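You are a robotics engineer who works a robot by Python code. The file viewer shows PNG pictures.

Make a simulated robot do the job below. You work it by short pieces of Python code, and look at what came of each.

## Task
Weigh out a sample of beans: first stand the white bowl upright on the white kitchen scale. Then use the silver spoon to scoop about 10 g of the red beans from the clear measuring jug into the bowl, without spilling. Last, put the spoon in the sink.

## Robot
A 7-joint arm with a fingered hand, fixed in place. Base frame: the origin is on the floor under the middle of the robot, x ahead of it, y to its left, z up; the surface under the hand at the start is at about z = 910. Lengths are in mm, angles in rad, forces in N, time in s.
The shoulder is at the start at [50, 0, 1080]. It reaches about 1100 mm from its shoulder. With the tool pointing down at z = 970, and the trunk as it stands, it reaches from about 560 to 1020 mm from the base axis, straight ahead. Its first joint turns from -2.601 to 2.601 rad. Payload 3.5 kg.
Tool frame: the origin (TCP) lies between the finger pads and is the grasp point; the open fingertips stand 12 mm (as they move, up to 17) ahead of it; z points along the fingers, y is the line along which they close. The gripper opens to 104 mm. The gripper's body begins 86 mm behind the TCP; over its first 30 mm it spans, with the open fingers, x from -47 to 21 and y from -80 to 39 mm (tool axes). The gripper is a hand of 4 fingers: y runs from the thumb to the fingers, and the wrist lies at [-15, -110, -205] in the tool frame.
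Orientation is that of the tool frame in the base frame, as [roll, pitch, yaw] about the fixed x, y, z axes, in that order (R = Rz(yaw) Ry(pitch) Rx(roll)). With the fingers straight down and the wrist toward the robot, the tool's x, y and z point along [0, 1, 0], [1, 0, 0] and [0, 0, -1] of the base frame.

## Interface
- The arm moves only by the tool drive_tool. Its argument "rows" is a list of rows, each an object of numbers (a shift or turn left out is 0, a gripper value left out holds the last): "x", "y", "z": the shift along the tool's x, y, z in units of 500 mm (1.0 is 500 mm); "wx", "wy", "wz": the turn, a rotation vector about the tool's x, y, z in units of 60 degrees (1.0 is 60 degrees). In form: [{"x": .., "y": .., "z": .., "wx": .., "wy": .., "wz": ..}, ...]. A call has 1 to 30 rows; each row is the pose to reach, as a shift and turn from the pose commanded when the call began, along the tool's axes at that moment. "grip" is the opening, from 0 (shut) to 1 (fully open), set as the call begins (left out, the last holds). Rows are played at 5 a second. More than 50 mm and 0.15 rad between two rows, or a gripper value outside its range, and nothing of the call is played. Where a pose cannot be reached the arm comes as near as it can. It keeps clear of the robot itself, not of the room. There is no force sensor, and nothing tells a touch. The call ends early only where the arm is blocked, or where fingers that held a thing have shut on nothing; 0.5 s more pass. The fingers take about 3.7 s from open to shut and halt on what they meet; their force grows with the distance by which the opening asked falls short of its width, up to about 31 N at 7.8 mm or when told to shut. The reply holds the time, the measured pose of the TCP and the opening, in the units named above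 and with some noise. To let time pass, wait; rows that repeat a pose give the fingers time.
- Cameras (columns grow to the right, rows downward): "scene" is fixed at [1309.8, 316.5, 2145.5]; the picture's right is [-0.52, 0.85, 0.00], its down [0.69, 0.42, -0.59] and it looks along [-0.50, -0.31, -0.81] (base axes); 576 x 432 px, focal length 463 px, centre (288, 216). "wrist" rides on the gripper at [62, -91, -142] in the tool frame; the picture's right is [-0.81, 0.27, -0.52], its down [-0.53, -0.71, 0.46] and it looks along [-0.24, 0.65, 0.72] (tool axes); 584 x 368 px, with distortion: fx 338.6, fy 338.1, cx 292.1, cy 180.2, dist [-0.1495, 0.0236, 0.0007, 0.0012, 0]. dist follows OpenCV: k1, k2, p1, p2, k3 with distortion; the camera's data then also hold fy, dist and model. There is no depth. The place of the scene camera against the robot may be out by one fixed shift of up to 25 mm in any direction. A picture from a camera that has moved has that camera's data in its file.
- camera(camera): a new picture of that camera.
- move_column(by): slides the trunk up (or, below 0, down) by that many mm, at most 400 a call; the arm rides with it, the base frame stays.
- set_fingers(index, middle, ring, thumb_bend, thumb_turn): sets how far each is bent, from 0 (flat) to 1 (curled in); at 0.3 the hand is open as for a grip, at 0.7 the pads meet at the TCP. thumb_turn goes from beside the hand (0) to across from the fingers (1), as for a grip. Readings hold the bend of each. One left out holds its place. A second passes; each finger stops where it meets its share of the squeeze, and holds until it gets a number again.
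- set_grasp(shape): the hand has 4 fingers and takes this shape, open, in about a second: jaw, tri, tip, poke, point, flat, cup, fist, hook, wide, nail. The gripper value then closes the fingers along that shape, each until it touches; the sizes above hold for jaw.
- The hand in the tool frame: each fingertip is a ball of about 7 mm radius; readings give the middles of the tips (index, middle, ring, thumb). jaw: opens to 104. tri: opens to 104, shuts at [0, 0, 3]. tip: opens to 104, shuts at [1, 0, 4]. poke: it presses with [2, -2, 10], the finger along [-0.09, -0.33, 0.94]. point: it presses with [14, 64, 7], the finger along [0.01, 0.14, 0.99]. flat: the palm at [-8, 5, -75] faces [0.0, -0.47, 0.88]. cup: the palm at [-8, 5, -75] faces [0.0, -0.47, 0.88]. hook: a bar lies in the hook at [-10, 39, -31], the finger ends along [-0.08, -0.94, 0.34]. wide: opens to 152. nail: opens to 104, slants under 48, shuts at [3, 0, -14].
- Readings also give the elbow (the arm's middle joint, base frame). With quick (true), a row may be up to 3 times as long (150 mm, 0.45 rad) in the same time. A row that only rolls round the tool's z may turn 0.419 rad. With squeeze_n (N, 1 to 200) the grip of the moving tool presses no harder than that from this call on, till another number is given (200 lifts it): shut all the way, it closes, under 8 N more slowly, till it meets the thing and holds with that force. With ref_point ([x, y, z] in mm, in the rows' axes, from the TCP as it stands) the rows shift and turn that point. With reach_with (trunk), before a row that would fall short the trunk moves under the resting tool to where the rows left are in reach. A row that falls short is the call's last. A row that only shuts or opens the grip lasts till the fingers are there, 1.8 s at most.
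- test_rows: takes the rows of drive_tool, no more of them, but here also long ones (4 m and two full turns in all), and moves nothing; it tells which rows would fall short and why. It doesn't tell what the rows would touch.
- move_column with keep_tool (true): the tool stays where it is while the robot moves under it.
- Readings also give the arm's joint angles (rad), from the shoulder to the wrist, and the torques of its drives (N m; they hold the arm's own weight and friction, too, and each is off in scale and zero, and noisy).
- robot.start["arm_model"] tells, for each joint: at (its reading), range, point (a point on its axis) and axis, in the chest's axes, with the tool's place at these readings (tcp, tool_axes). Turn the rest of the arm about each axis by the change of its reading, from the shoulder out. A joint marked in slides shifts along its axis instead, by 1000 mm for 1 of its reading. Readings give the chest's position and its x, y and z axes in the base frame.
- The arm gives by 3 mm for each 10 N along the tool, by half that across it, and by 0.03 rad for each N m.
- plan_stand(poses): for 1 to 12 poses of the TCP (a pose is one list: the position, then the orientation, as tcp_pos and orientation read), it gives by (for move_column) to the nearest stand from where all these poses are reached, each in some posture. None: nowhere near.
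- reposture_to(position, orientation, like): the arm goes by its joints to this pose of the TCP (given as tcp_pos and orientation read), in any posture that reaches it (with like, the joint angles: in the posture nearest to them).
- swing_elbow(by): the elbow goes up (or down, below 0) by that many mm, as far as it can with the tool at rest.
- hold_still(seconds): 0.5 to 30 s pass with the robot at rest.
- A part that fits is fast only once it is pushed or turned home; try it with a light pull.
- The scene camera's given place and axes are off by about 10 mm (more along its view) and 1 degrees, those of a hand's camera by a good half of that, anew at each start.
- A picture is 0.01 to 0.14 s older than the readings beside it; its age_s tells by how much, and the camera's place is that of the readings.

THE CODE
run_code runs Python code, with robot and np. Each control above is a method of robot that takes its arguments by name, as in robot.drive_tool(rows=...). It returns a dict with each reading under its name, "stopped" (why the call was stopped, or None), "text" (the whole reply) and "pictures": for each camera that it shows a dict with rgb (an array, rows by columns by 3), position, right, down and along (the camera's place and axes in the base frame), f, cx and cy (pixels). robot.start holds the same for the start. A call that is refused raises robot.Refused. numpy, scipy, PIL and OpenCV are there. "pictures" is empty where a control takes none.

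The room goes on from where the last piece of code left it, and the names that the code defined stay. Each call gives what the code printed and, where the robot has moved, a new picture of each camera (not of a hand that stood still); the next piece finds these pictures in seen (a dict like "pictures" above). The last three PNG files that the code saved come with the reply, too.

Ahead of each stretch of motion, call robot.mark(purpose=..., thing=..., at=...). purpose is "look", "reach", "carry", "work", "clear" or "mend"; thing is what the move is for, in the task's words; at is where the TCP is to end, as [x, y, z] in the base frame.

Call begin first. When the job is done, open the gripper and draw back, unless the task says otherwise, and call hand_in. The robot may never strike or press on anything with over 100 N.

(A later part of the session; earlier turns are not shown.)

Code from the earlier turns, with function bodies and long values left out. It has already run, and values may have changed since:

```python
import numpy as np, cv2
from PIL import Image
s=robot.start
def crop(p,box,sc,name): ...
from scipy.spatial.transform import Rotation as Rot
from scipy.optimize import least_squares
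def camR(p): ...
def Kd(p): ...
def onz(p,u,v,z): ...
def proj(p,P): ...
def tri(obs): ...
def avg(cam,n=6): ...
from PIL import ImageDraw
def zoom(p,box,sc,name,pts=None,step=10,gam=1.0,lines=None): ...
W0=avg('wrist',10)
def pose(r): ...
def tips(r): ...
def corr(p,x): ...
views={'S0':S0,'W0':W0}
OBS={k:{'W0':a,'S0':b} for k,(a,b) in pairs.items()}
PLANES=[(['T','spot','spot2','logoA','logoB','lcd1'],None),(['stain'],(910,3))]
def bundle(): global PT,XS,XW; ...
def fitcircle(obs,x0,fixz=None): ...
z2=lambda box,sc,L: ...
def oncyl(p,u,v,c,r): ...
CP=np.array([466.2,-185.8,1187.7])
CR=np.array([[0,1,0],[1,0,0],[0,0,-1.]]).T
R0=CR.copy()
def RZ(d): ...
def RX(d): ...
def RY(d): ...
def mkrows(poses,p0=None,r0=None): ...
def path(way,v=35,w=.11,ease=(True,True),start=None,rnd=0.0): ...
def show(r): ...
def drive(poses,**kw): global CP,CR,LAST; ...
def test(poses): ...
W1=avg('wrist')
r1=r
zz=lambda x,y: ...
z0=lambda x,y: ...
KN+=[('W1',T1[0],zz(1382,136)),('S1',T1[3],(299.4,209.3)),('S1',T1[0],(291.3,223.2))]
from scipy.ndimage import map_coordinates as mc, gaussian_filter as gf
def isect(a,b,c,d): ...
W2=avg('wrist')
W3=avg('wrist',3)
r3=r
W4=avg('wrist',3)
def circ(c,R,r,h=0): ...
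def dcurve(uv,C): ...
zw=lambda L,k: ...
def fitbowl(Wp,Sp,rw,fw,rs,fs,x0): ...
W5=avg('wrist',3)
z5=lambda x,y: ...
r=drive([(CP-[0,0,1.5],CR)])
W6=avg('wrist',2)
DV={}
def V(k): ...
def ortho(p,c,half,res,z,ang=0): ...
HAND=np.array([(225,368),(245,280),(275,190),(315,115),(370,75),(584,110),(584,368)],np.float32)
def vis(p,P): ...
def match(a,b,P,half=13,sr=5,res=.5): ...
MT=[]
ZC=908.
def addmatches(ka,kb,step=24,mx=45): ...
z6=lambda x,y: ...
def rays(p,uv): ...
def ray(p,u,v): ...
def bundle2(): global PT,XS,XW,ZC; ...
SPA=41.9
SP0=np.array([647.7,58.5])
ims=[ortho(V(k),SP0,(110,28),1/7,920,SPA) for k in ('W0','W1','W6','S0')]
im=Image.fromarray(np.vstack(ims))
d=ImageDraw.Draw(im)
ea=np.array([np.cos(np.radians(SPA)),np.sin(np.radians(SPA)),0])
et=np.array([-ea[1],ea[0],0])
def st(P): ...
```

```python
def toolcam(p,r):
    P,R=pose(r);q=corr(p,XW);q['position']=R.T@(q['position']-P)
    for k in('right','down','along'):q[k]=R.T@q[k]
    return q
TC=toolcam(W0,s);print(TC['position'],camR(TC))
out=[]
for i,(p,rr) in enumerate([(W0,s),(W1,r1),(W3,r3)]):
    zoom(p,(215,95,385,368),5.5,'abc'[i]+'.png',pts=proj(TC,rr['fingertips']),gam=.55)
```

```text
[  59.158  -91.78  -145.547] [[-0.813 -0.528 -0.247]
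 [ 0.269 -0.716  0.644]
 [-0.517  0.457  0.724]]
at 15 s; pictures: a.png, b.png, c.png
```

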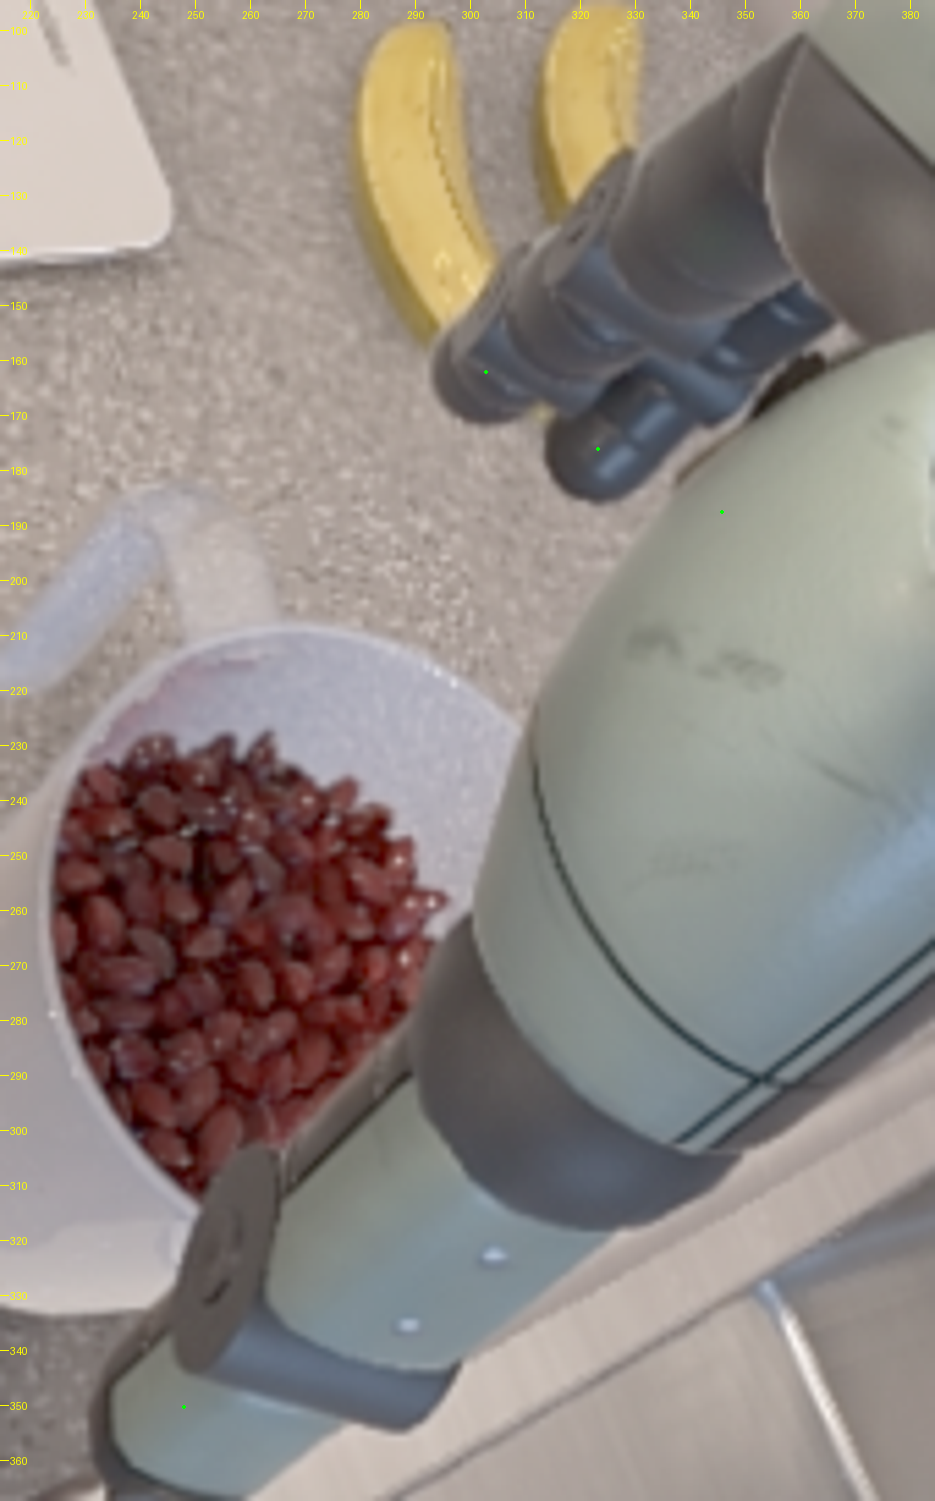

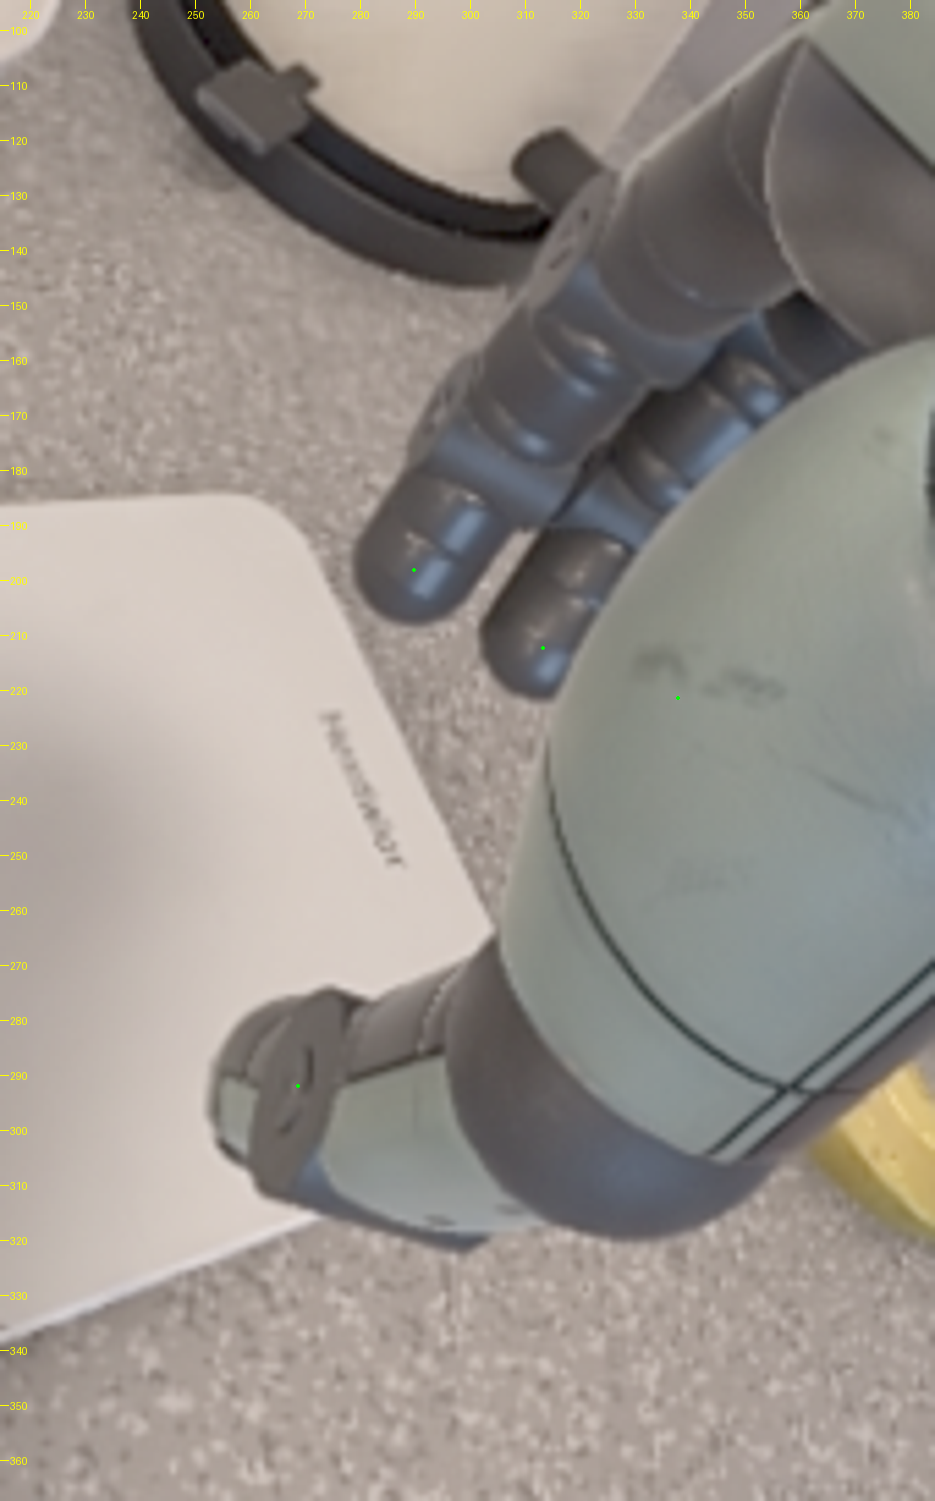

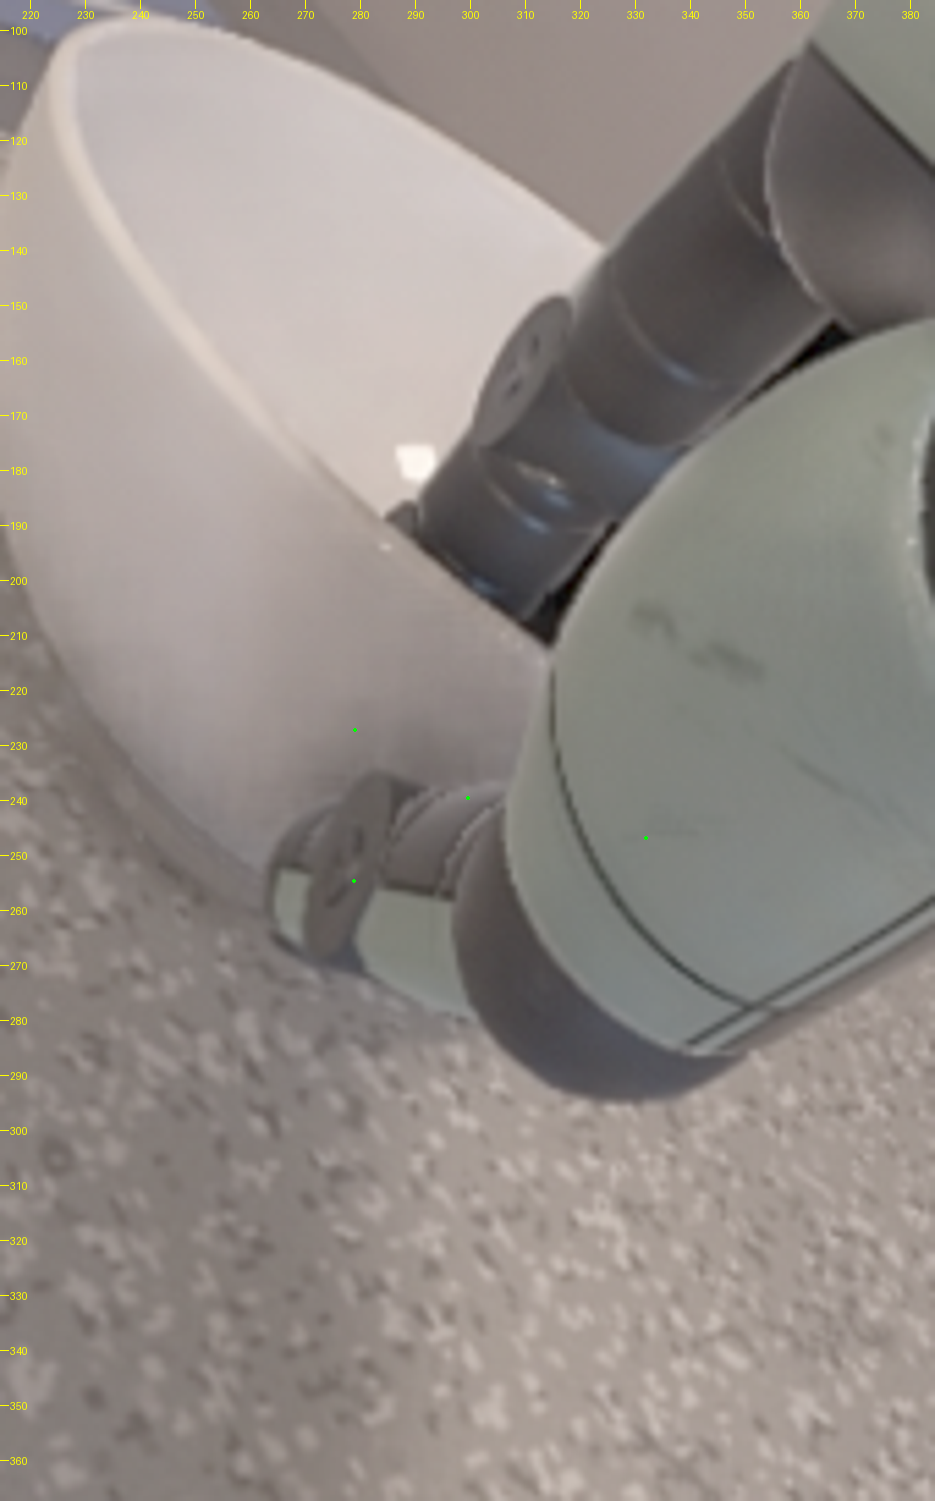

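```python
AM=robot.start['arm_model']
def fk(q,cz=1080.):
    R=np.eye(3);t=np.zeros(3);pts=[]
    for i in range(7):
        a=np.array(AM['axis'][i]);p=np.array(AM['point'][i]);d=q[i]-AM['at'][i]
        pts.append(R@p+t+[-.6,0,cz])
        if AM['slides'][i]: t=t+R@a*d*1000
        else:
            Q=Rot.from_rotvec(a/np.linalg.norm(a)*d).as_matrix();t=t+R@(p-Q@p);R=R@Q
    return R@AM['tcp']+t+[-.6,0,cz],R@np.array(AM['tool_axes']).T,np.array(pts)
def ik(P,R,q0,cz=1080.):
    ex=lambda x:np.r_[x[:3],x[2],x[3:]]
    def res(x):
        p,r,_=fk(ex(x),cz);return np.r_[p-P,200*Rot.from_matrix(r.T@R).as_rotvec()]
    return ex(least_squares(res,np.r_[q0[:3],q0[4:]]).x)
def iktrace(ps,every=1):
    q=np.array(LAST['joint angles'])
    for i,(P,R) in enumerate(ps):
        q=ik(P,R,q,LAST['chest position'][2])
        if i%every==0 or i==len(ps)-1:print(i,P.round(),q,fk(q,LAST['chest position'][2])[2][5].round())
def SPt(s_,t,z): return np.r_[SP0,z]+s_*ea+t*et
def Rsp(beta,tau): return RZ(SPA+90)@R0@RY(beta)@RX(tau)
up=CP+np.array([-.28,0,.96])*48
way=[(up,CR),(np.array([672,-10,1035.]),RZ(25)@R0@RX(-22)),(SPt(22,-5,1010),RZ(-20)@Rsp(10,6)),(SPt(28,2,975),Rsp(12,8)),(SPt(28,2,948),Rsp(12,8))]
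ps=path(way,v=20,w=.135,rnd=1.2);print(len(ps));iktrace(ps,2);test(ps[:30])
test([ps[-1],(SPt(28,9,922),Rsp(12,0))])
```

```text
25
0 [691. -40. 977.] [ 0.123  1.501  0.012  0.012  0.845 -0.151 -0.886] [ 470.  -52. 1051.]
2 [ 682.  -39. 1006.] [ 0.132  1.58   0.008  0.008  0.622 -0.242 -0.665] [ 462.  -55. 1084.]
4 [ 677.  -28. 1023.] [ 0.173  1.682  0.016  0.016  0.646 -0.535 -0.719] [ 473.  -74. 1128.]
6 [ 673.  -15. 1031.] [ 0.206  1.762  0.035  0.035  0.675 -0.869 -0.786] [ 503.  -95. 1170.]
8 [ 672.   -1. 1032.] [ 0.217  1.79   0.056  0.056  0.723 -1.119 -0.923] [ 538. -107. 1192.]
10 [ 671.   11. 1028.] [ 0.208  1.795  0.075  0.075  0.751 -1.324 -1.084] [ 576. -111. 1203.]
12 [ 670.   24. 1024.] [ 0.181  1.795  0.095  0.095  0.743 -1.515 -1.224] [ 617. -104. 1212.]
14 [ 669.   37. 1020.] [ 0.139  1.792  0.115  0.115  0.706 -1.693 -1.356] [ 659.  -85. 1219.]
16 [ 669.   50. 1016.] [ 0.086  1.785  0.133  0.133  0.646 -1.856 -1.489] [ 699.  -56. 1222.]
18 [ 668.   63. 1012.] [ 0.024  1.774  0.149  0.149  0.562 -2.005 -1.634] [ 734.  -17. 1221.]
20 [667.  73. 997.] [-0.035  1.749  0.159  0.159  0.454 -2.111 -1.827] [ 756.   24. 1208.]
22 [667.  78. 969.] [-0.076  1.709  0.162  0.162  0.351 -2.145 -2.018] [ 765.   54. 1180.]
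24 [667.  79. 948.] [-0.082  1.68   0.161  0.161  0.331 -2.127 -2.054] [ 766.   59. 1159.]
would fall short: row 15, 16, 17, 18, 19, 20, 21, 22, 23, 24, 25 (row 15: the arm would meet the robot's body; short by 6.0 mm and 0.105 rad; the last pose is in reach with the trunk moved by 100.0 mm; with reach_with the robot looks for a place from which the rows are in reach)
fingertips at the last pose, as now bent (base frame): [[660.0, 78.0, 945.0], [672.0, 89.0, 943.0], [681.0, 104.0, 942.0], [672.0, 73.0, 949.0]]
would fall short: row 1, 2 (row 1: joint 6 at its end (1 is at the shoulder); short by 10.0 mm and 0.227 rad; no clear posture reaches the last pose from here; it does with the tool turned by [0.175, -0.192, 0.0] rad about the base axes; with reach_with the robot looks for a place from which the rows are in reach)
fingertips at the last pose, as now bent (base frame): [[655.0, 84.0, 920.0], [667.0, 95.0, 917.0], [676.0, 110.0, 918.0], [668.0, 78.0, 922.0]]
at 15 s; pictures: scene, wrist
```

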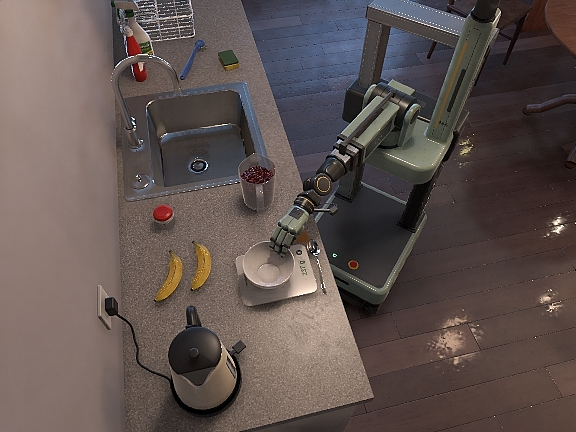

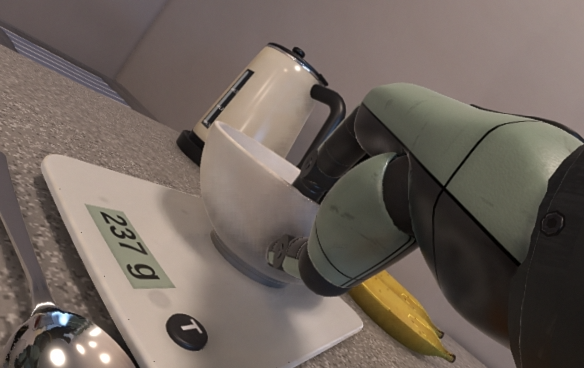

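```python
def p6(P,R): return [float(v) for v in np.r_[P,Rot.from_matrix(R).as_euler('xyz')]]
q0=np.array([-0.082,1.5,0.161,0.161,0.331,-1.9,-2.054])
for b,t in [(12,0),(12,4),(10,0),(10,3),(7,0),(7,3),(12,8)]:
    print(b,t,ik(SPt(28,9,922),Rsp(b,t),q0,1224),robot.plan_stand(poses=[p6(SPt(28,9,922),Rsp(b,t))])['text'])
def Rh(head,pitch): return RZ(head-90)@R0@RY(-pitch)
for head in (38,60,90):
  for pit,P in ((60,[490,-265,1100]),(20,[460,-290,1070]),(-12,[465,-285,1085])):
    print(head,pit,ik(np.array(P),Rh(head,pit),np.array([.5,1.7,.03,.03,0,-1,0]),1224),robot.plan_stand(poses=[p6(P,Rh(head,pit))])['text'])
```

```text
12 0 [-0.055  1.429  0.169  0.169  0.408 -1.971 -2.122] by: None
12 4 [-0.072  1.437  0.164  0.164  0.354 -1.936 -2.125] by: 100.0
10 0 [-0.049  1.43   0.166  0.166  0.421 -1.951 -2.142] by: 100.0
10 3 [-0.062  1.436  0.162  0.162  0.381 -1.924 -2.144] by: 100.0
7 0 [-0.04   1.432  0.162  0.162  0.442 -1.922 -2.172] by: 100.0
7 3 [-0.052  1.438  0.158  0.158  0.403 -1.893 -2.173] by: 100.0
12 8 [-0.09   1.444  0.16   0.16   0.3   -1.9   -2.127] by: 100.0
38 60 [ 0.143  1.554  0.056  0.056 -1.159 -1.608  0.37 ] by: 0.0
38 20 [ 0.411  1.674  0.012  0.012 -0.59  -1.245  0.448] by: 0.0
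38 -12 [ 0.658  1.722 -0.007 -0.007  0.014 -1.048  0.317] by: 0.0
60 60 [ 0.144  1.551  0.017  0.017 -1.145 -1.255  0.216] by: 0.0
60 20 [ 0.498  1.682 -0.004 -0.004 -0.341 -1.038 -0.016] by: 0.0
60 -12 [ 0.766  1.714  0.004  0.004  0.345 -1.129 -0.226] by: 0.0
90 60 [ 0.28   1.545 -0.029 -0.029 -0.921 -0.677 -0.185] by: -100.0
90 20 [ 0.663  1.685 -0.009 -0.009  0.187 -0.985 -0.827] by: 0.0
90 -12 [ 0.844  1.697  0.031  0.031  0.605 -1.394 -0.789] by: 0.0
at 15 s; pictures: scene, wrist
```

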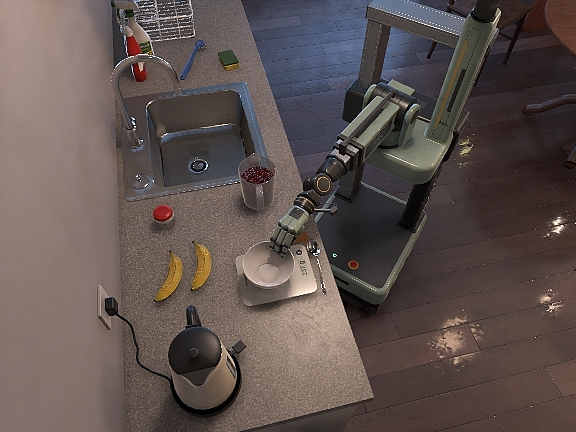

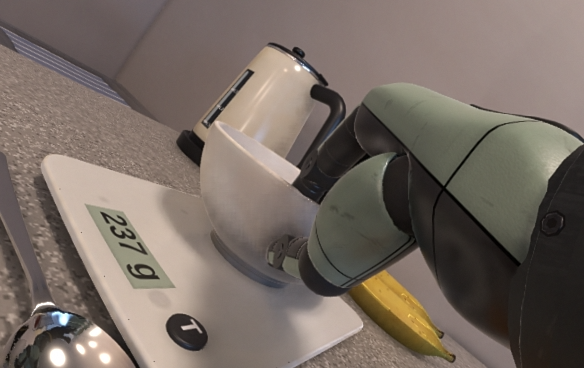

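```python
robot.mark(purpose='clear',thing='white bowl',at=[672,-5,1030])
r=drive([(CP,CR)],grip=.27)
up=CP+np.array([-.28,0,.96])*48
r=drive(path([(up,CR),(np.array([672,-5,1030.]),RZ(25)@R0@RX(-24))],v=20,w=.13,rnd=1.0))
robot.mark(purpose='reach',thing='silver spoon',at=[float(v) for v in SPt(28,9,922)])
r=robot.move_column(by=135,keep_tool=True);LAST=r;show(r);print(r['text'])
W7=avg('wrist',3);S7=avg('scene',10);r7=r
zoom(W7,(0,0,584,368),2.6,'a.png',step=20)
way=[(SPt(10,0,1012),RZ(-45)@Rsp(3,16)),(SPt(28,4,972),Rsp(10,9)),(SPt(28,4,944),Rsp(10,8))]
ps=path(way,v=20,w=.14,rnd=1.2);print(len(ps));iktrace(ps,2);test(ps+[(SPt(28,9,922),Rsp(10,3))])
```

```text
t 17.3 stopped None tcp [692.8 -38.7 968.7] err [-0.   1.5 -0.4] [-0.17 -0.08  0.2 ] grip 30.0 
 tips [[6.3, 22.1, 3.9], [-11.5, 20.9, 4.2], [-26.9, 21.8, 0.5], [-0.3, -21.8, 3.0]] bend [0.59, 0.59, 0.59, 0.58, 1.0] 
 q [0.12, 1.484, 0.014, 0.014, 0.923, -0.133, -0.963] tau [-0.77, 13.03, -4.09, -1.39, 0.23, 0.47, 0.16] chest [-1.1, 0.2, 1080.2]
t 19.5 stopped None tcp [ 672.    -4.8 1029.8] err [ 0.   0.2 -0.2] [0.19 0.05 0.03] grip 30.0 
 tips [[6.3, 22.1, 3.9], [-11.5, 20.9, 4.2], [-26.9, 21.8, 0.5], [-0.3, -21.8, 3.0]] bend [0.59, 0.59, 0.59, 0.58, 1.0] 
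 q [0.204, 1.768, 0.042, 0.042, 0.703, -0.939, -0.812] tau [-0.87, 15.43, 6.03, 5.25, 0.72, 0.42, 0.1] chest [-1.1, 0.2, 1080.2]
t 22.3 stopped None tcp [ 673.5   -3.9 1030.4] err [1.5 1.1 0.4] [0.19 0.05 0.03] grip 30.0 
 tips [[6.3, 22.1, 3.9], [-11.5, 20.9, 4.2], [-26.9, 21.8, 0.5], [-0.3, -21.8, 3.0]] bend [0.59, 0.59, 0.59, 0.58, 1.0] 
 q [0.204, 1.489, 0.037, 0.037, 0.885, -0.742, -1.08] tau [-0.52, 14.59, -4.51, -1.41, 0.71, 0.24, 0.18] chest [-0.9, 0.1, 1212.1]
time_s: 22.3
tcp_pos: [673.5, -3.9, 1030.4]
orientation: [2.726, -0.001, 2.007]
grip_width: 30.0
shape: jaw
bend: [0.59, 0.59, 0.59, 0.58, 1.0]
fingertips: [[6.3, 22.1, 3.9], [-11.5, 20.9, 4.2], [-26.9, 21.8, 0.5], [-0.3, -21.8, 3.0]]
joint angles: [0.204, 1.489, 0.037, 0.037, 0.885, -0.742, -1.08]
joint torques: [-0.52, 14.59, -4.51, -1.41, 0.71, 0.24, 0.18]
elbow: [417.4, -76.3, 1179.8]
trunk travel left (down, up): [-700.0, 10.0]
chest position: [-0.9, 0.1, 1212.1]
chest axes: [[1.0, 0.0, 0.0004], [0.0, 1.0, -0.0003], [-0.0004, 0.0003, 1.0]]
18
0 [ 671.   -2. 1029.] [ 0.204  1.497  0.039  0.039  0.867 -0.787 -1.099] [ 518.  -97. 1177.]
2 [ 668.   11. 1026.] [ 0.185  1.54   0.053  0.053  0.767 -0.986 -1.153] [ 548.  -94. 1197.]
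4 [ 664.   27. 1022.] [ 0.144  1.577  0.071  0.071  0.659 -1.193 -1.227] [ 587.  -78. 1216.]
6 [ 661.   42. 1018.] [ 0.087  1.601  0.089  0.089  0.549 -1.38  -1.312] [ 626.  -50. 1230.]
8 [ 657.   57. 1014.] [ 0.018  1.612  0.106  0.106  0.436 -1.548 -1.409] [ 662.  -11. 1237.]
10 [ 657.   67. 1005.] [-0.027  1.599  0.122  0.122  0.38  -1.686 -1.575] [ 693.   17. 1230.]
12 [661.  73. 991.] [-0.045  1.571  0.136  0.136  0.37  -1.805 -1.803] [ 722.   30. 1213.]
14 [664.  78. 976.] [-0.07   1.543  0.15   0.15   0.333 -1.91  -2.026] [ 748.   49. 1193.]
16 [666.  80. 952.] [-0.079  1.505  0.156  0.156  0.315 -1.932 -2.13 ] [ 758.   56. 1165.]
17 [666.  80. 944.] [-0.078  1.493  0.157  0.157  0.317 -1.924 -2.134] [ 759.   55. 1157.]
every row is in reach
fingertips at the last pose, as now bent (base frame): [[644.0, 96.0, 919.0], [657.0, 107.0, 916.0], [668.0, 119.0, 917.0], [678.0, 68.0, 921.0]]
at 22 s; pictures: scene, wrist, a.png
```

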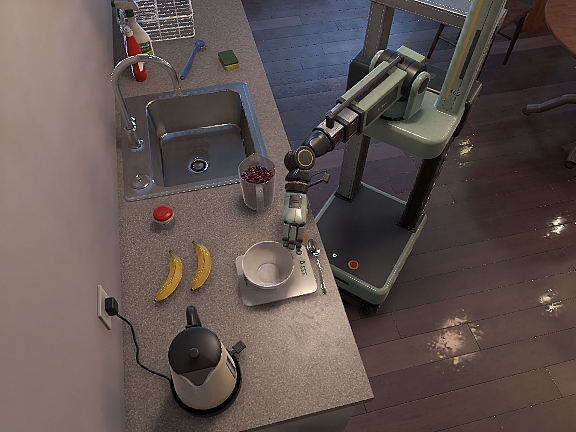

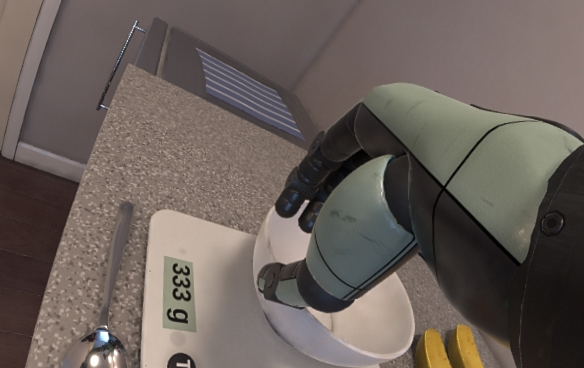

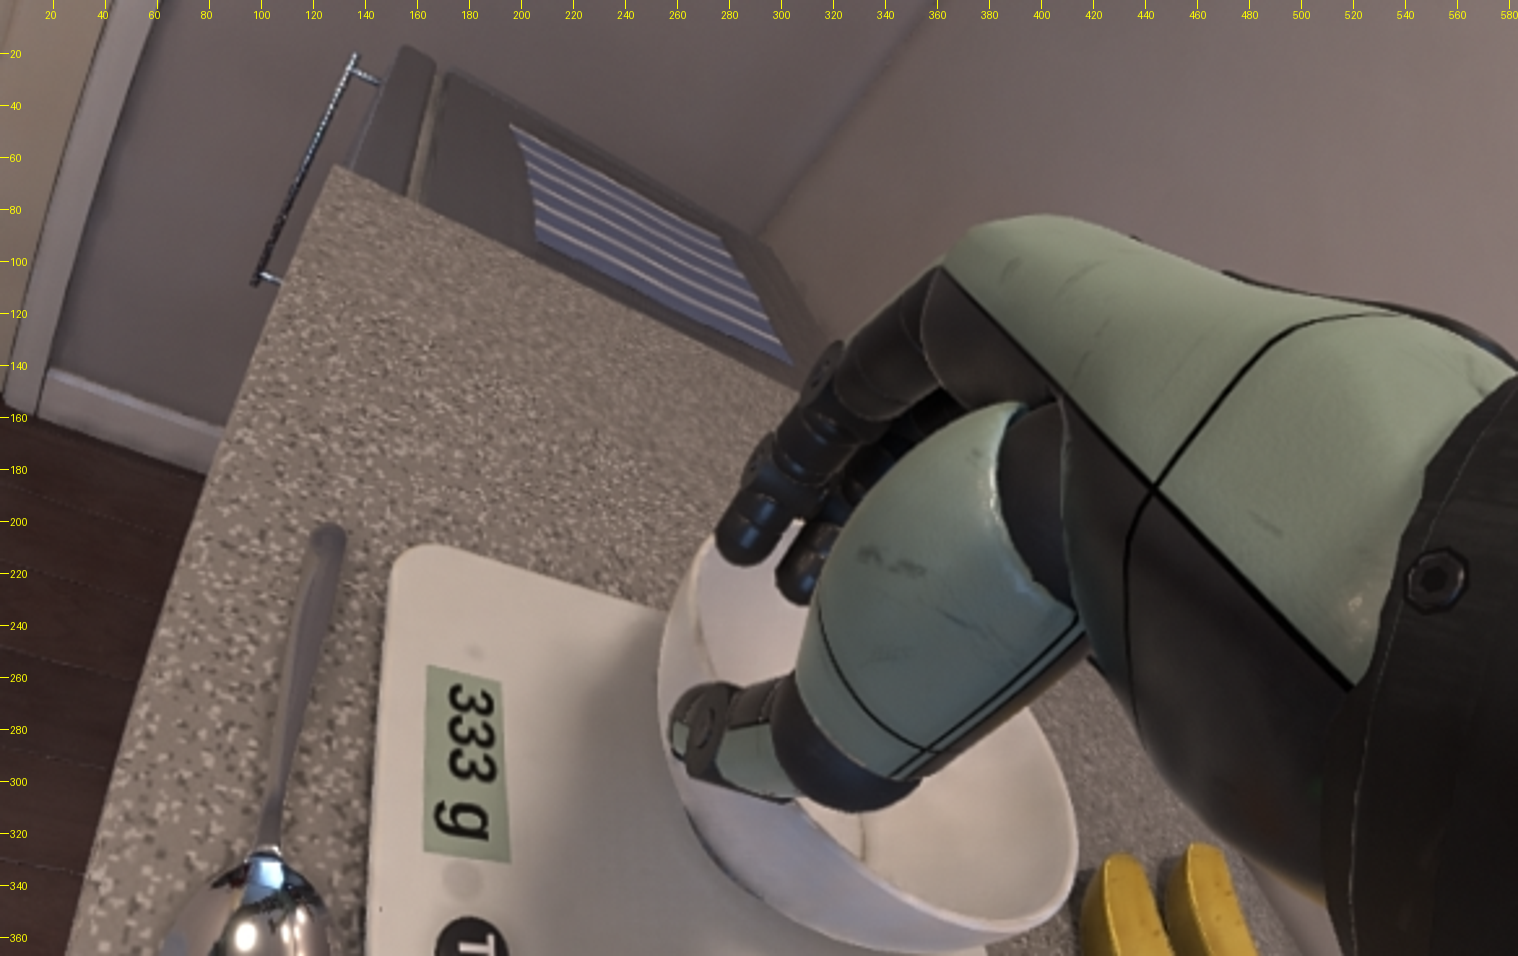

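```python
r=drive(ps,grip=.18)
W8=avg('wrist',6);S8=avg('scene',6);r8=r
zoom(W8,(0,0,584,368),2.6,'a.png',step=20,pts=proj(TC,r['fingertips']))
zoom(S8,(230,190,360,320),8,'b.png')
```

```text
t 26.4 stopped None tcp [666.6  81.3 942.5] err [ 0.7  1.1 -1.5] [ 0.3  -0.1  -0.06] grip 18.9 
 tips [[6.3, 15.6, 3.7], [-10.9, 16.9, 3.6], [-27.2, 16.7, -1.0], [0.6, -16.8, 2.1]] bend [0.63, 0.63, 0.63, 0.63, 1.0] 
 q [-0.08, 1.492, 0.157, 0.157, 0.314, -1.922, -2.136] tau [-0.64, 20.22, -4.01, -2.05, 0.48, -0.74, 0.06] chest [-0.6, 0.4, 1212.2]
at 26 s; pictures: scene, wrist, a.png, b.png
```

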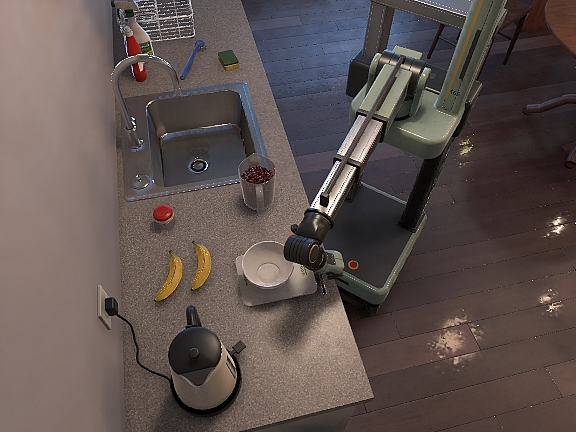

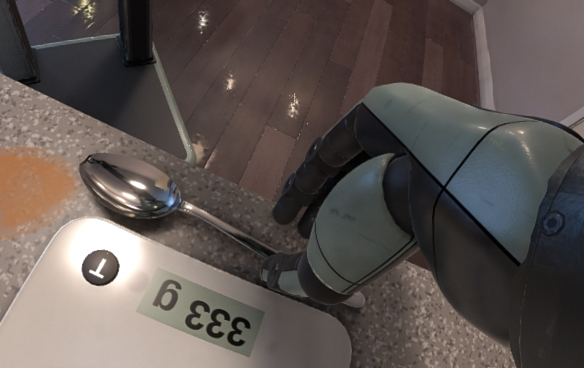

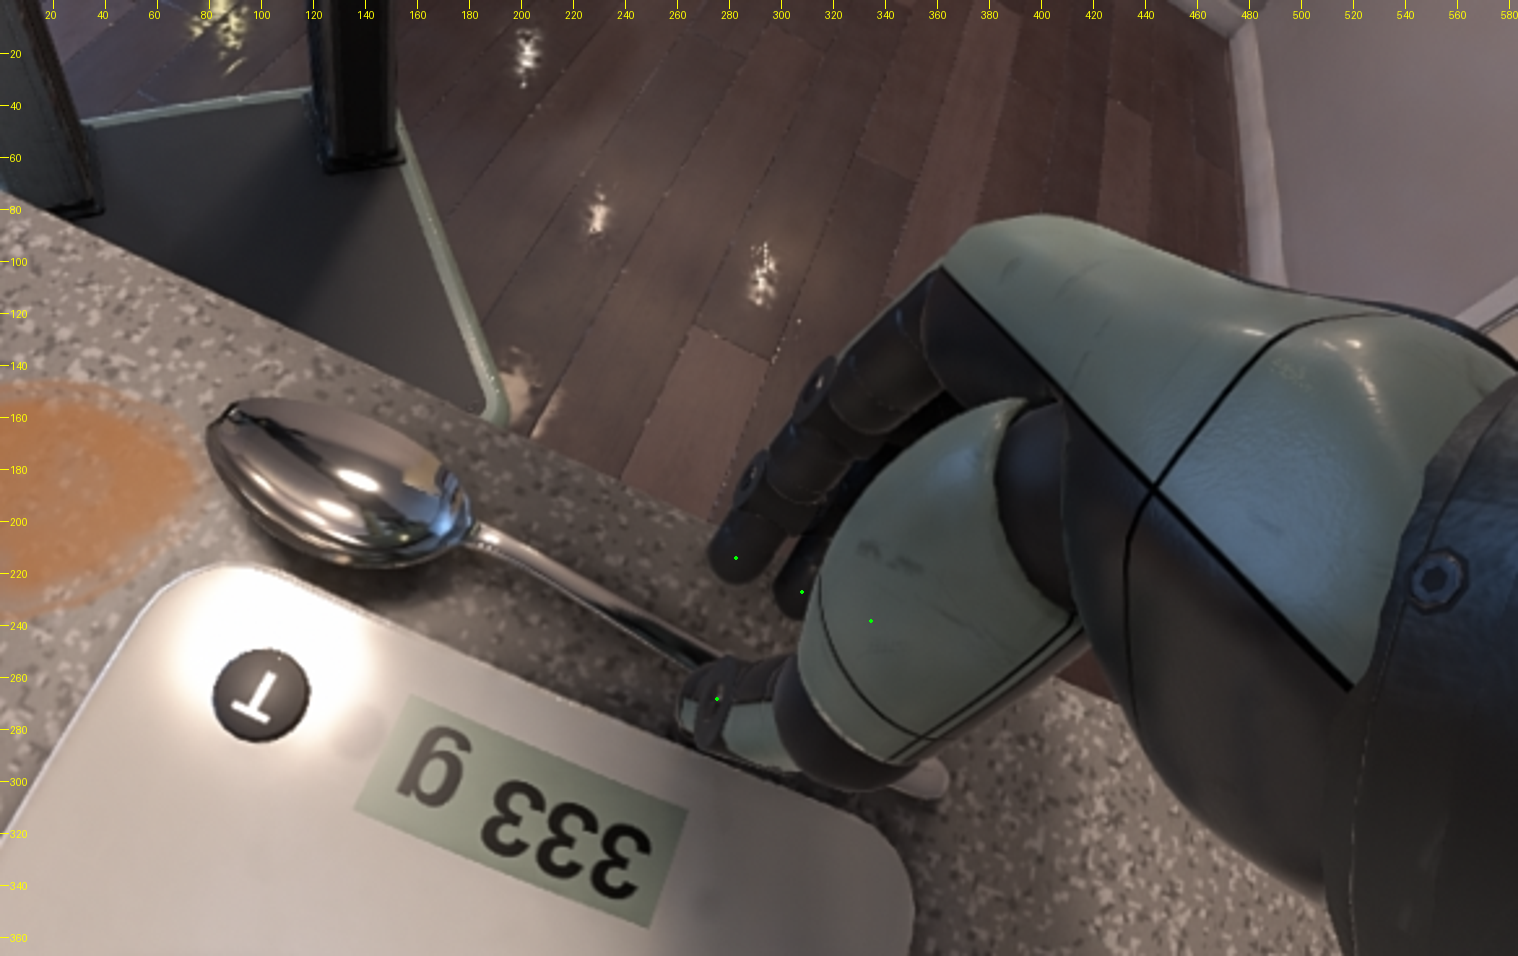

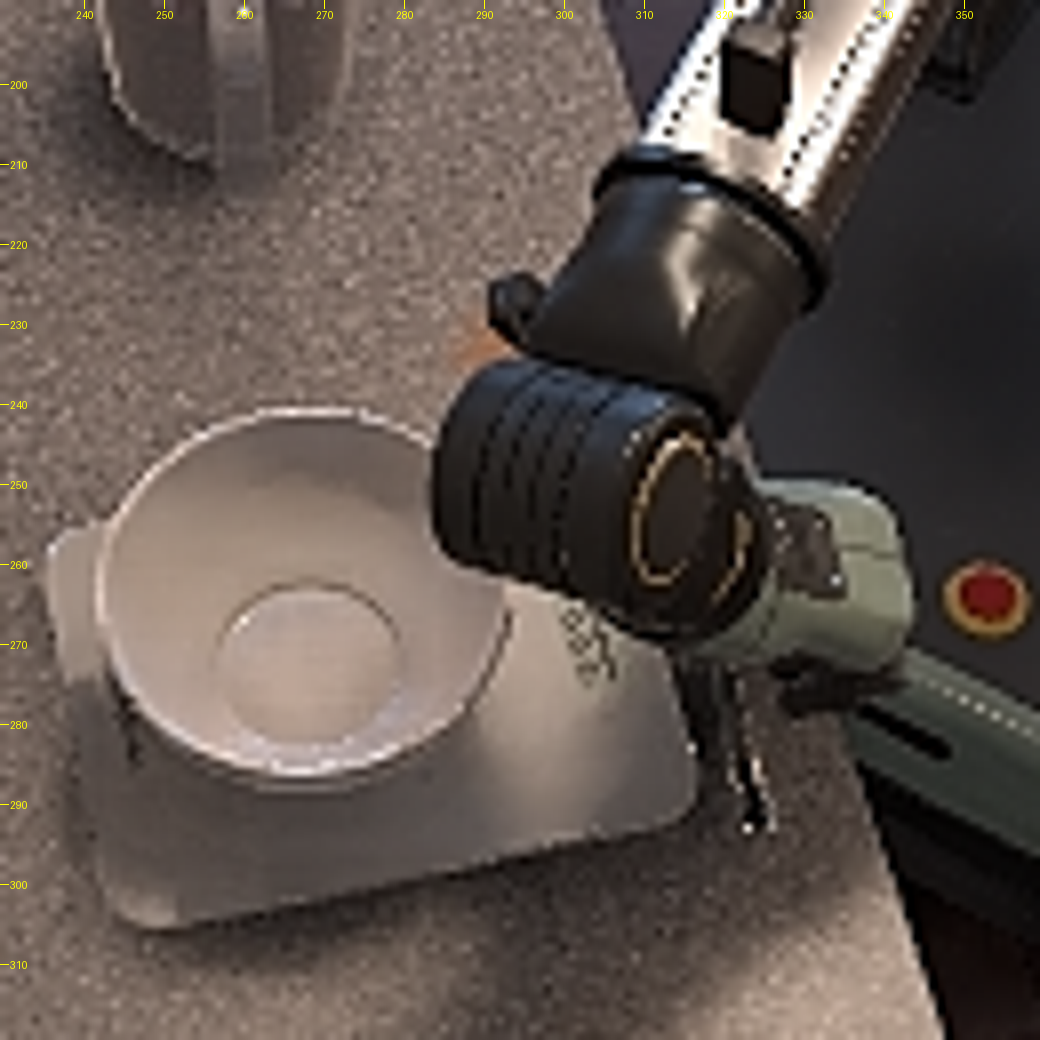

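```python
views.update(W7=W7,W8=W8)
f26=lambda x,y:(x/2.6-.5,y/2.6-.5)
for n,xy in dict(lcd2=(688,809),lcd3=(649,928),lcd1=(354,807),lcd4=(411,694),T=(261.5,695),root=(478,535),sp_end=(947,786)).items(): OBS[n]['W8']=f26(*xy)
for n,xy in dict(lcd2=(427,665),lcd3=(501,682),lcd1=(511,862),lcd4=(423,850),spot2=(474,653),corner=(336,164),root=(270,850),sp_end=(331,524)).items(): OBS[n]['W7']=f26(*xy)
addmatches('W1','W7');addmatches('W4','W7');addmatches('W1','W8',10);addmatches('W7','W8',10);addmatches('W0','W8',10)
bundle2()
def strip(keys,z):
    ims=[ortho(V(k) if isinstance(k,str) else k,SP0,(110,28),1/7,z,SPA) for k in keys]
    im=Image.fromarray((255*(np.vstack(ims)/255)**.75).astype(np.uint8));d=ImageDraw.Draw(im)
    for s_ in range(-100,101,20): d.text(((s_+110)*7,2),str(s_),fill='yellow')
    for i in range(len(keys)):
        for t in range(-20,21,10):
            y=i*ims[0].shape[0]+(28-t)*7
            for s_ in range(-100,101,20): d.point([((s_+110)*7+a,y+b) for a in(0,1) for b in(0,1)],fill='lime')
            d.text((2,y-5),str(t),fill='yellow')
    im.save('a.png')
strip(('W0','W1','W7','W8'),920)
for k in ('W0','W1','W7','W8'):print(k,st(V(k)['position']))
print(st(tips(r8)))
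```

```text
W1 W7 71
W4 W7 47
W1 W8 0
W7 W8 0
W0 W8 16
cost 115.85284293628274 878 
S [23.706 -0.564  7.731 -0.005  0.009 -0.006] 
W [ 3.703  0.741 -3.014 -0.001  0.003  0.006] [0.318 0.38  0.46  0.001 0.001 0.001] ZC 910.5026653204329 0.4517901883446265
{'W0': array([ 0.008,  0.307, -0.23 ,  0.   ,  0.   ,  0.001]), 'W1': array([ 0.576,  0.387,  0.783, -0.   ,  0.   ,  0.   ]), 'W5': array([-0.784, -0.332, -0.343,  0.001, -0.001,  0.001]), 'W2': array([ 0.209,  1.131, -0.882, -0.   ,  0.   , -0.002]), 'W4': array([-0.539, -0.445,  0.288,  0.   , -0.   , -0.   ]), 'W6': array([ 0.607, -0.444, -0.102, -0.   ,  0.001,  0.   ]), 'W7': array([-0.107, -0.158,  0.514, -0.001,  0.002,  0.001]), 'W8': array([ 0.04 ,  0.379, -0.051, -0.001, -0.001, -0.001])}
T [642.7 -11.4 929.5] [0.4 0.4 0.8]
sp_end [717.2 122.2 914.1] [0.9 1.  1.7]
sp_tip [576.9  -4.  924.7] [2.2 1.7 4. ]
lcd1 [668.7  -1.8 929.3] [0.4 0.3 0.5]
root [624.   37.8 926.6] [0.6 0.5 0.8]
W0 [-327.922   45.579 1333.995]
W1 [-113.503   56.582 1237.192]
W7 [-144.241   34.489 1126.296]
W8 [  -3.223  -66.649 1109.108]
[[ 22.052  19.243 937.763]
 [ 38.978  20.566 934.716]
 [ 55.822  21.053 936.422]
 [ 28.784 -12.58  942.941]]
at 26 s; pictures: a.png
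```

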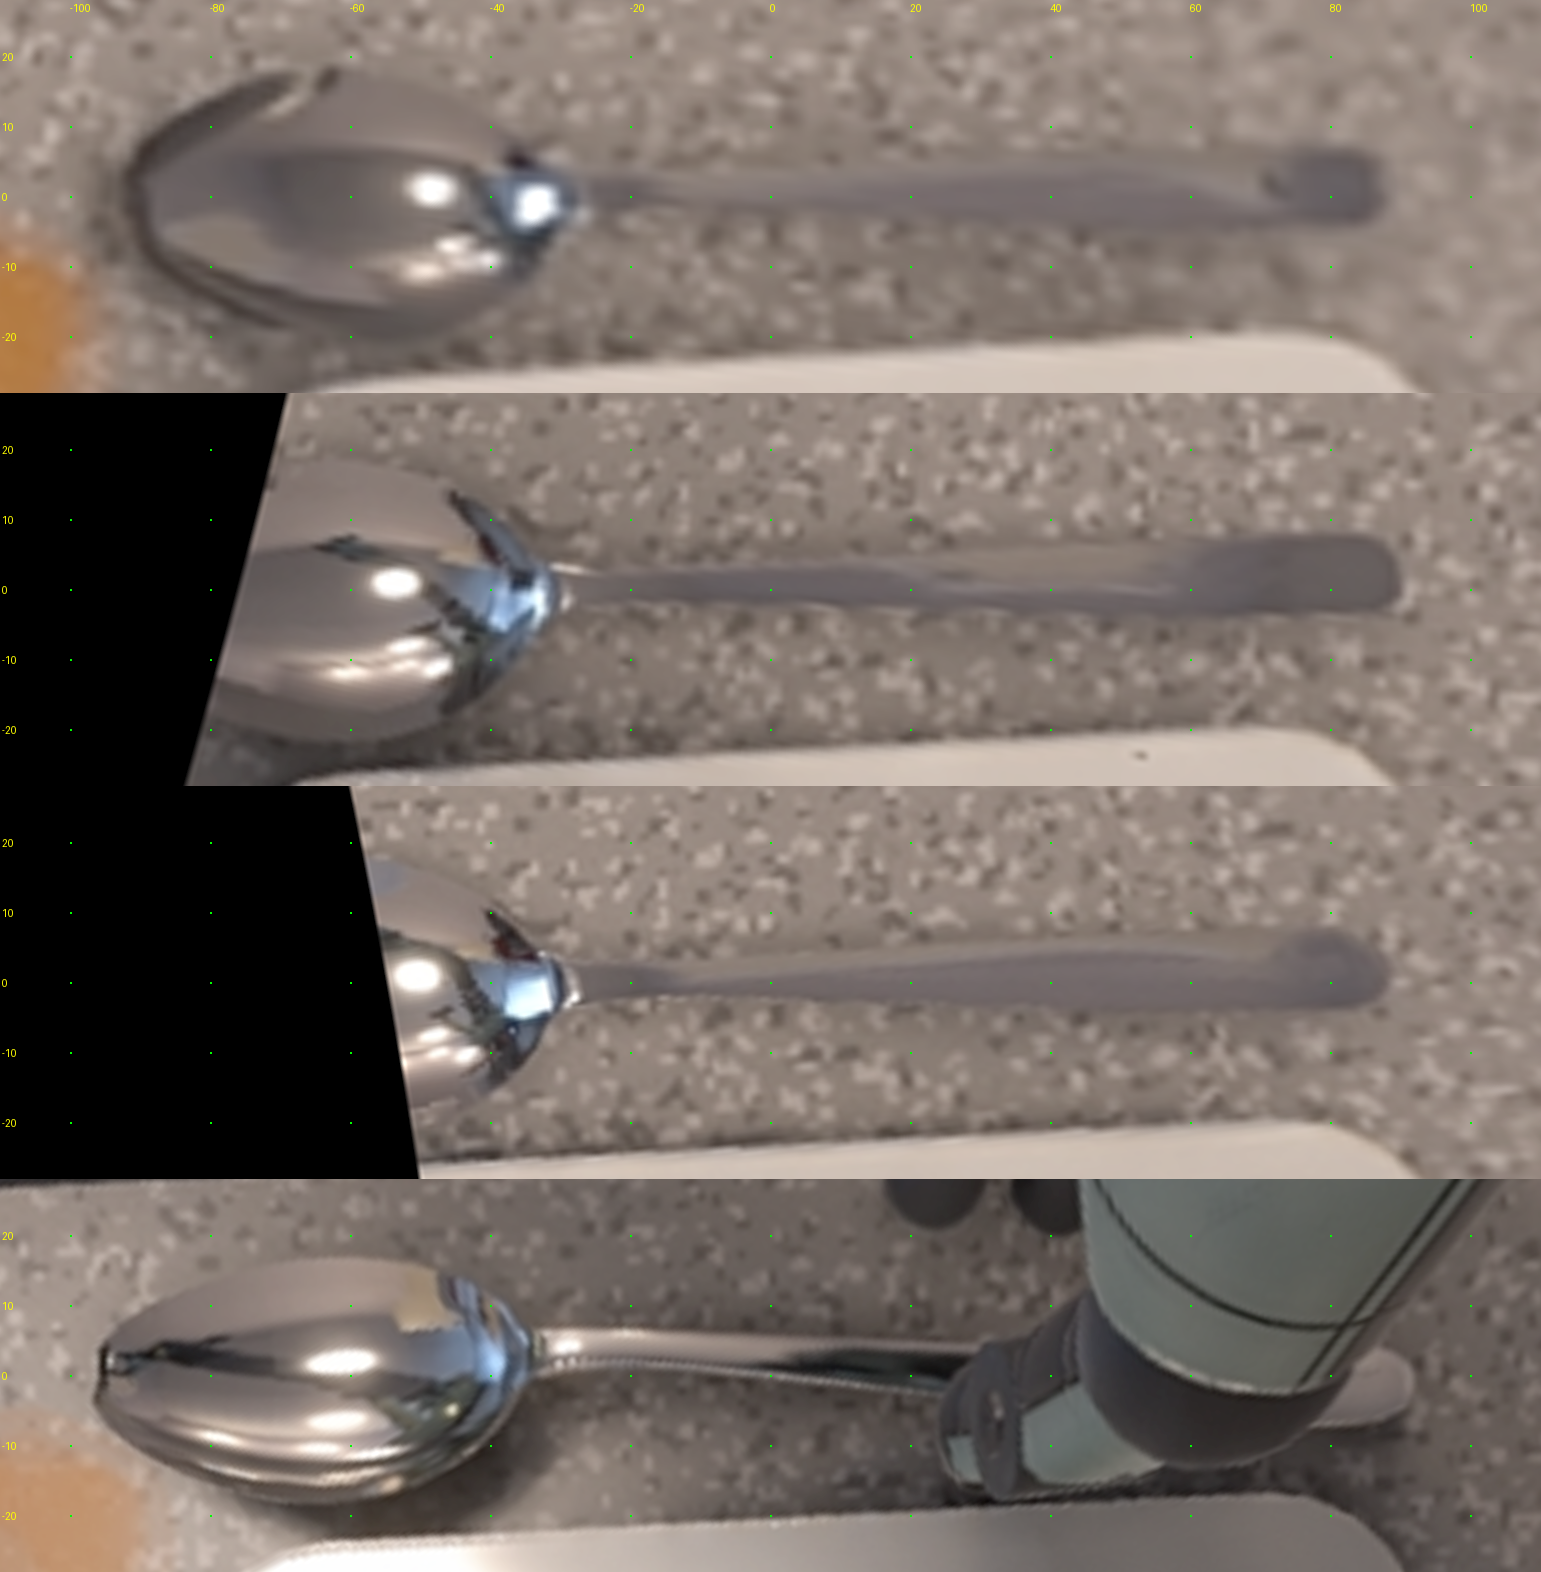

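```python
Rg=Rsp(9,8.5)
robot.mark(purpose='reach',thing='silver spoon',at=[float(v) for v in SPt(18,5.8,925.8)])
r=drive(path([(SPt(19,5.6,934),Rg),(SPt(18,5.8,925.8),Rg)],v=7,rnd=.6))
W9=avg('wrist',4);r9=r;print(st(tips(r)))
zoom(W9,(60,110,400,368),4.5,'a.png',step=20,pts=proj(TC,r['fingertips']),gam=.7)
```

```text
t 27.8 stopped None tcp [657.8  74.8 927. ] err [ 0.6 -0.   1.2] [-0.1   0.22 -0.05] grip 18.9 
 tips [[6.3, 15.6, 3.7], [-10.9, 16.9, 3.6], [-27.2, 16.7, -1.0], [0.6, -16.8, 2.1]] bend [0.63, 0.63, 0.63, 0.63, 1.0] 
 q [-0.072, 1.468, 0.152, 0.152, 0.312, -1.89, -2.155] tau [-0.58, 20.12, -3.93, -1.51, 0.3, -0.57, 0.14] chest [-0.7, 0.4, 1212.2]
[[ 11.228  20.277 922.148]
 [ 28.191  21.583 919.301]
 [ 45.014  22.062 921.208]
 [ 17.876 -11.54  927.468]]
at 28 s; pictures: scene, wrist, a.png
```

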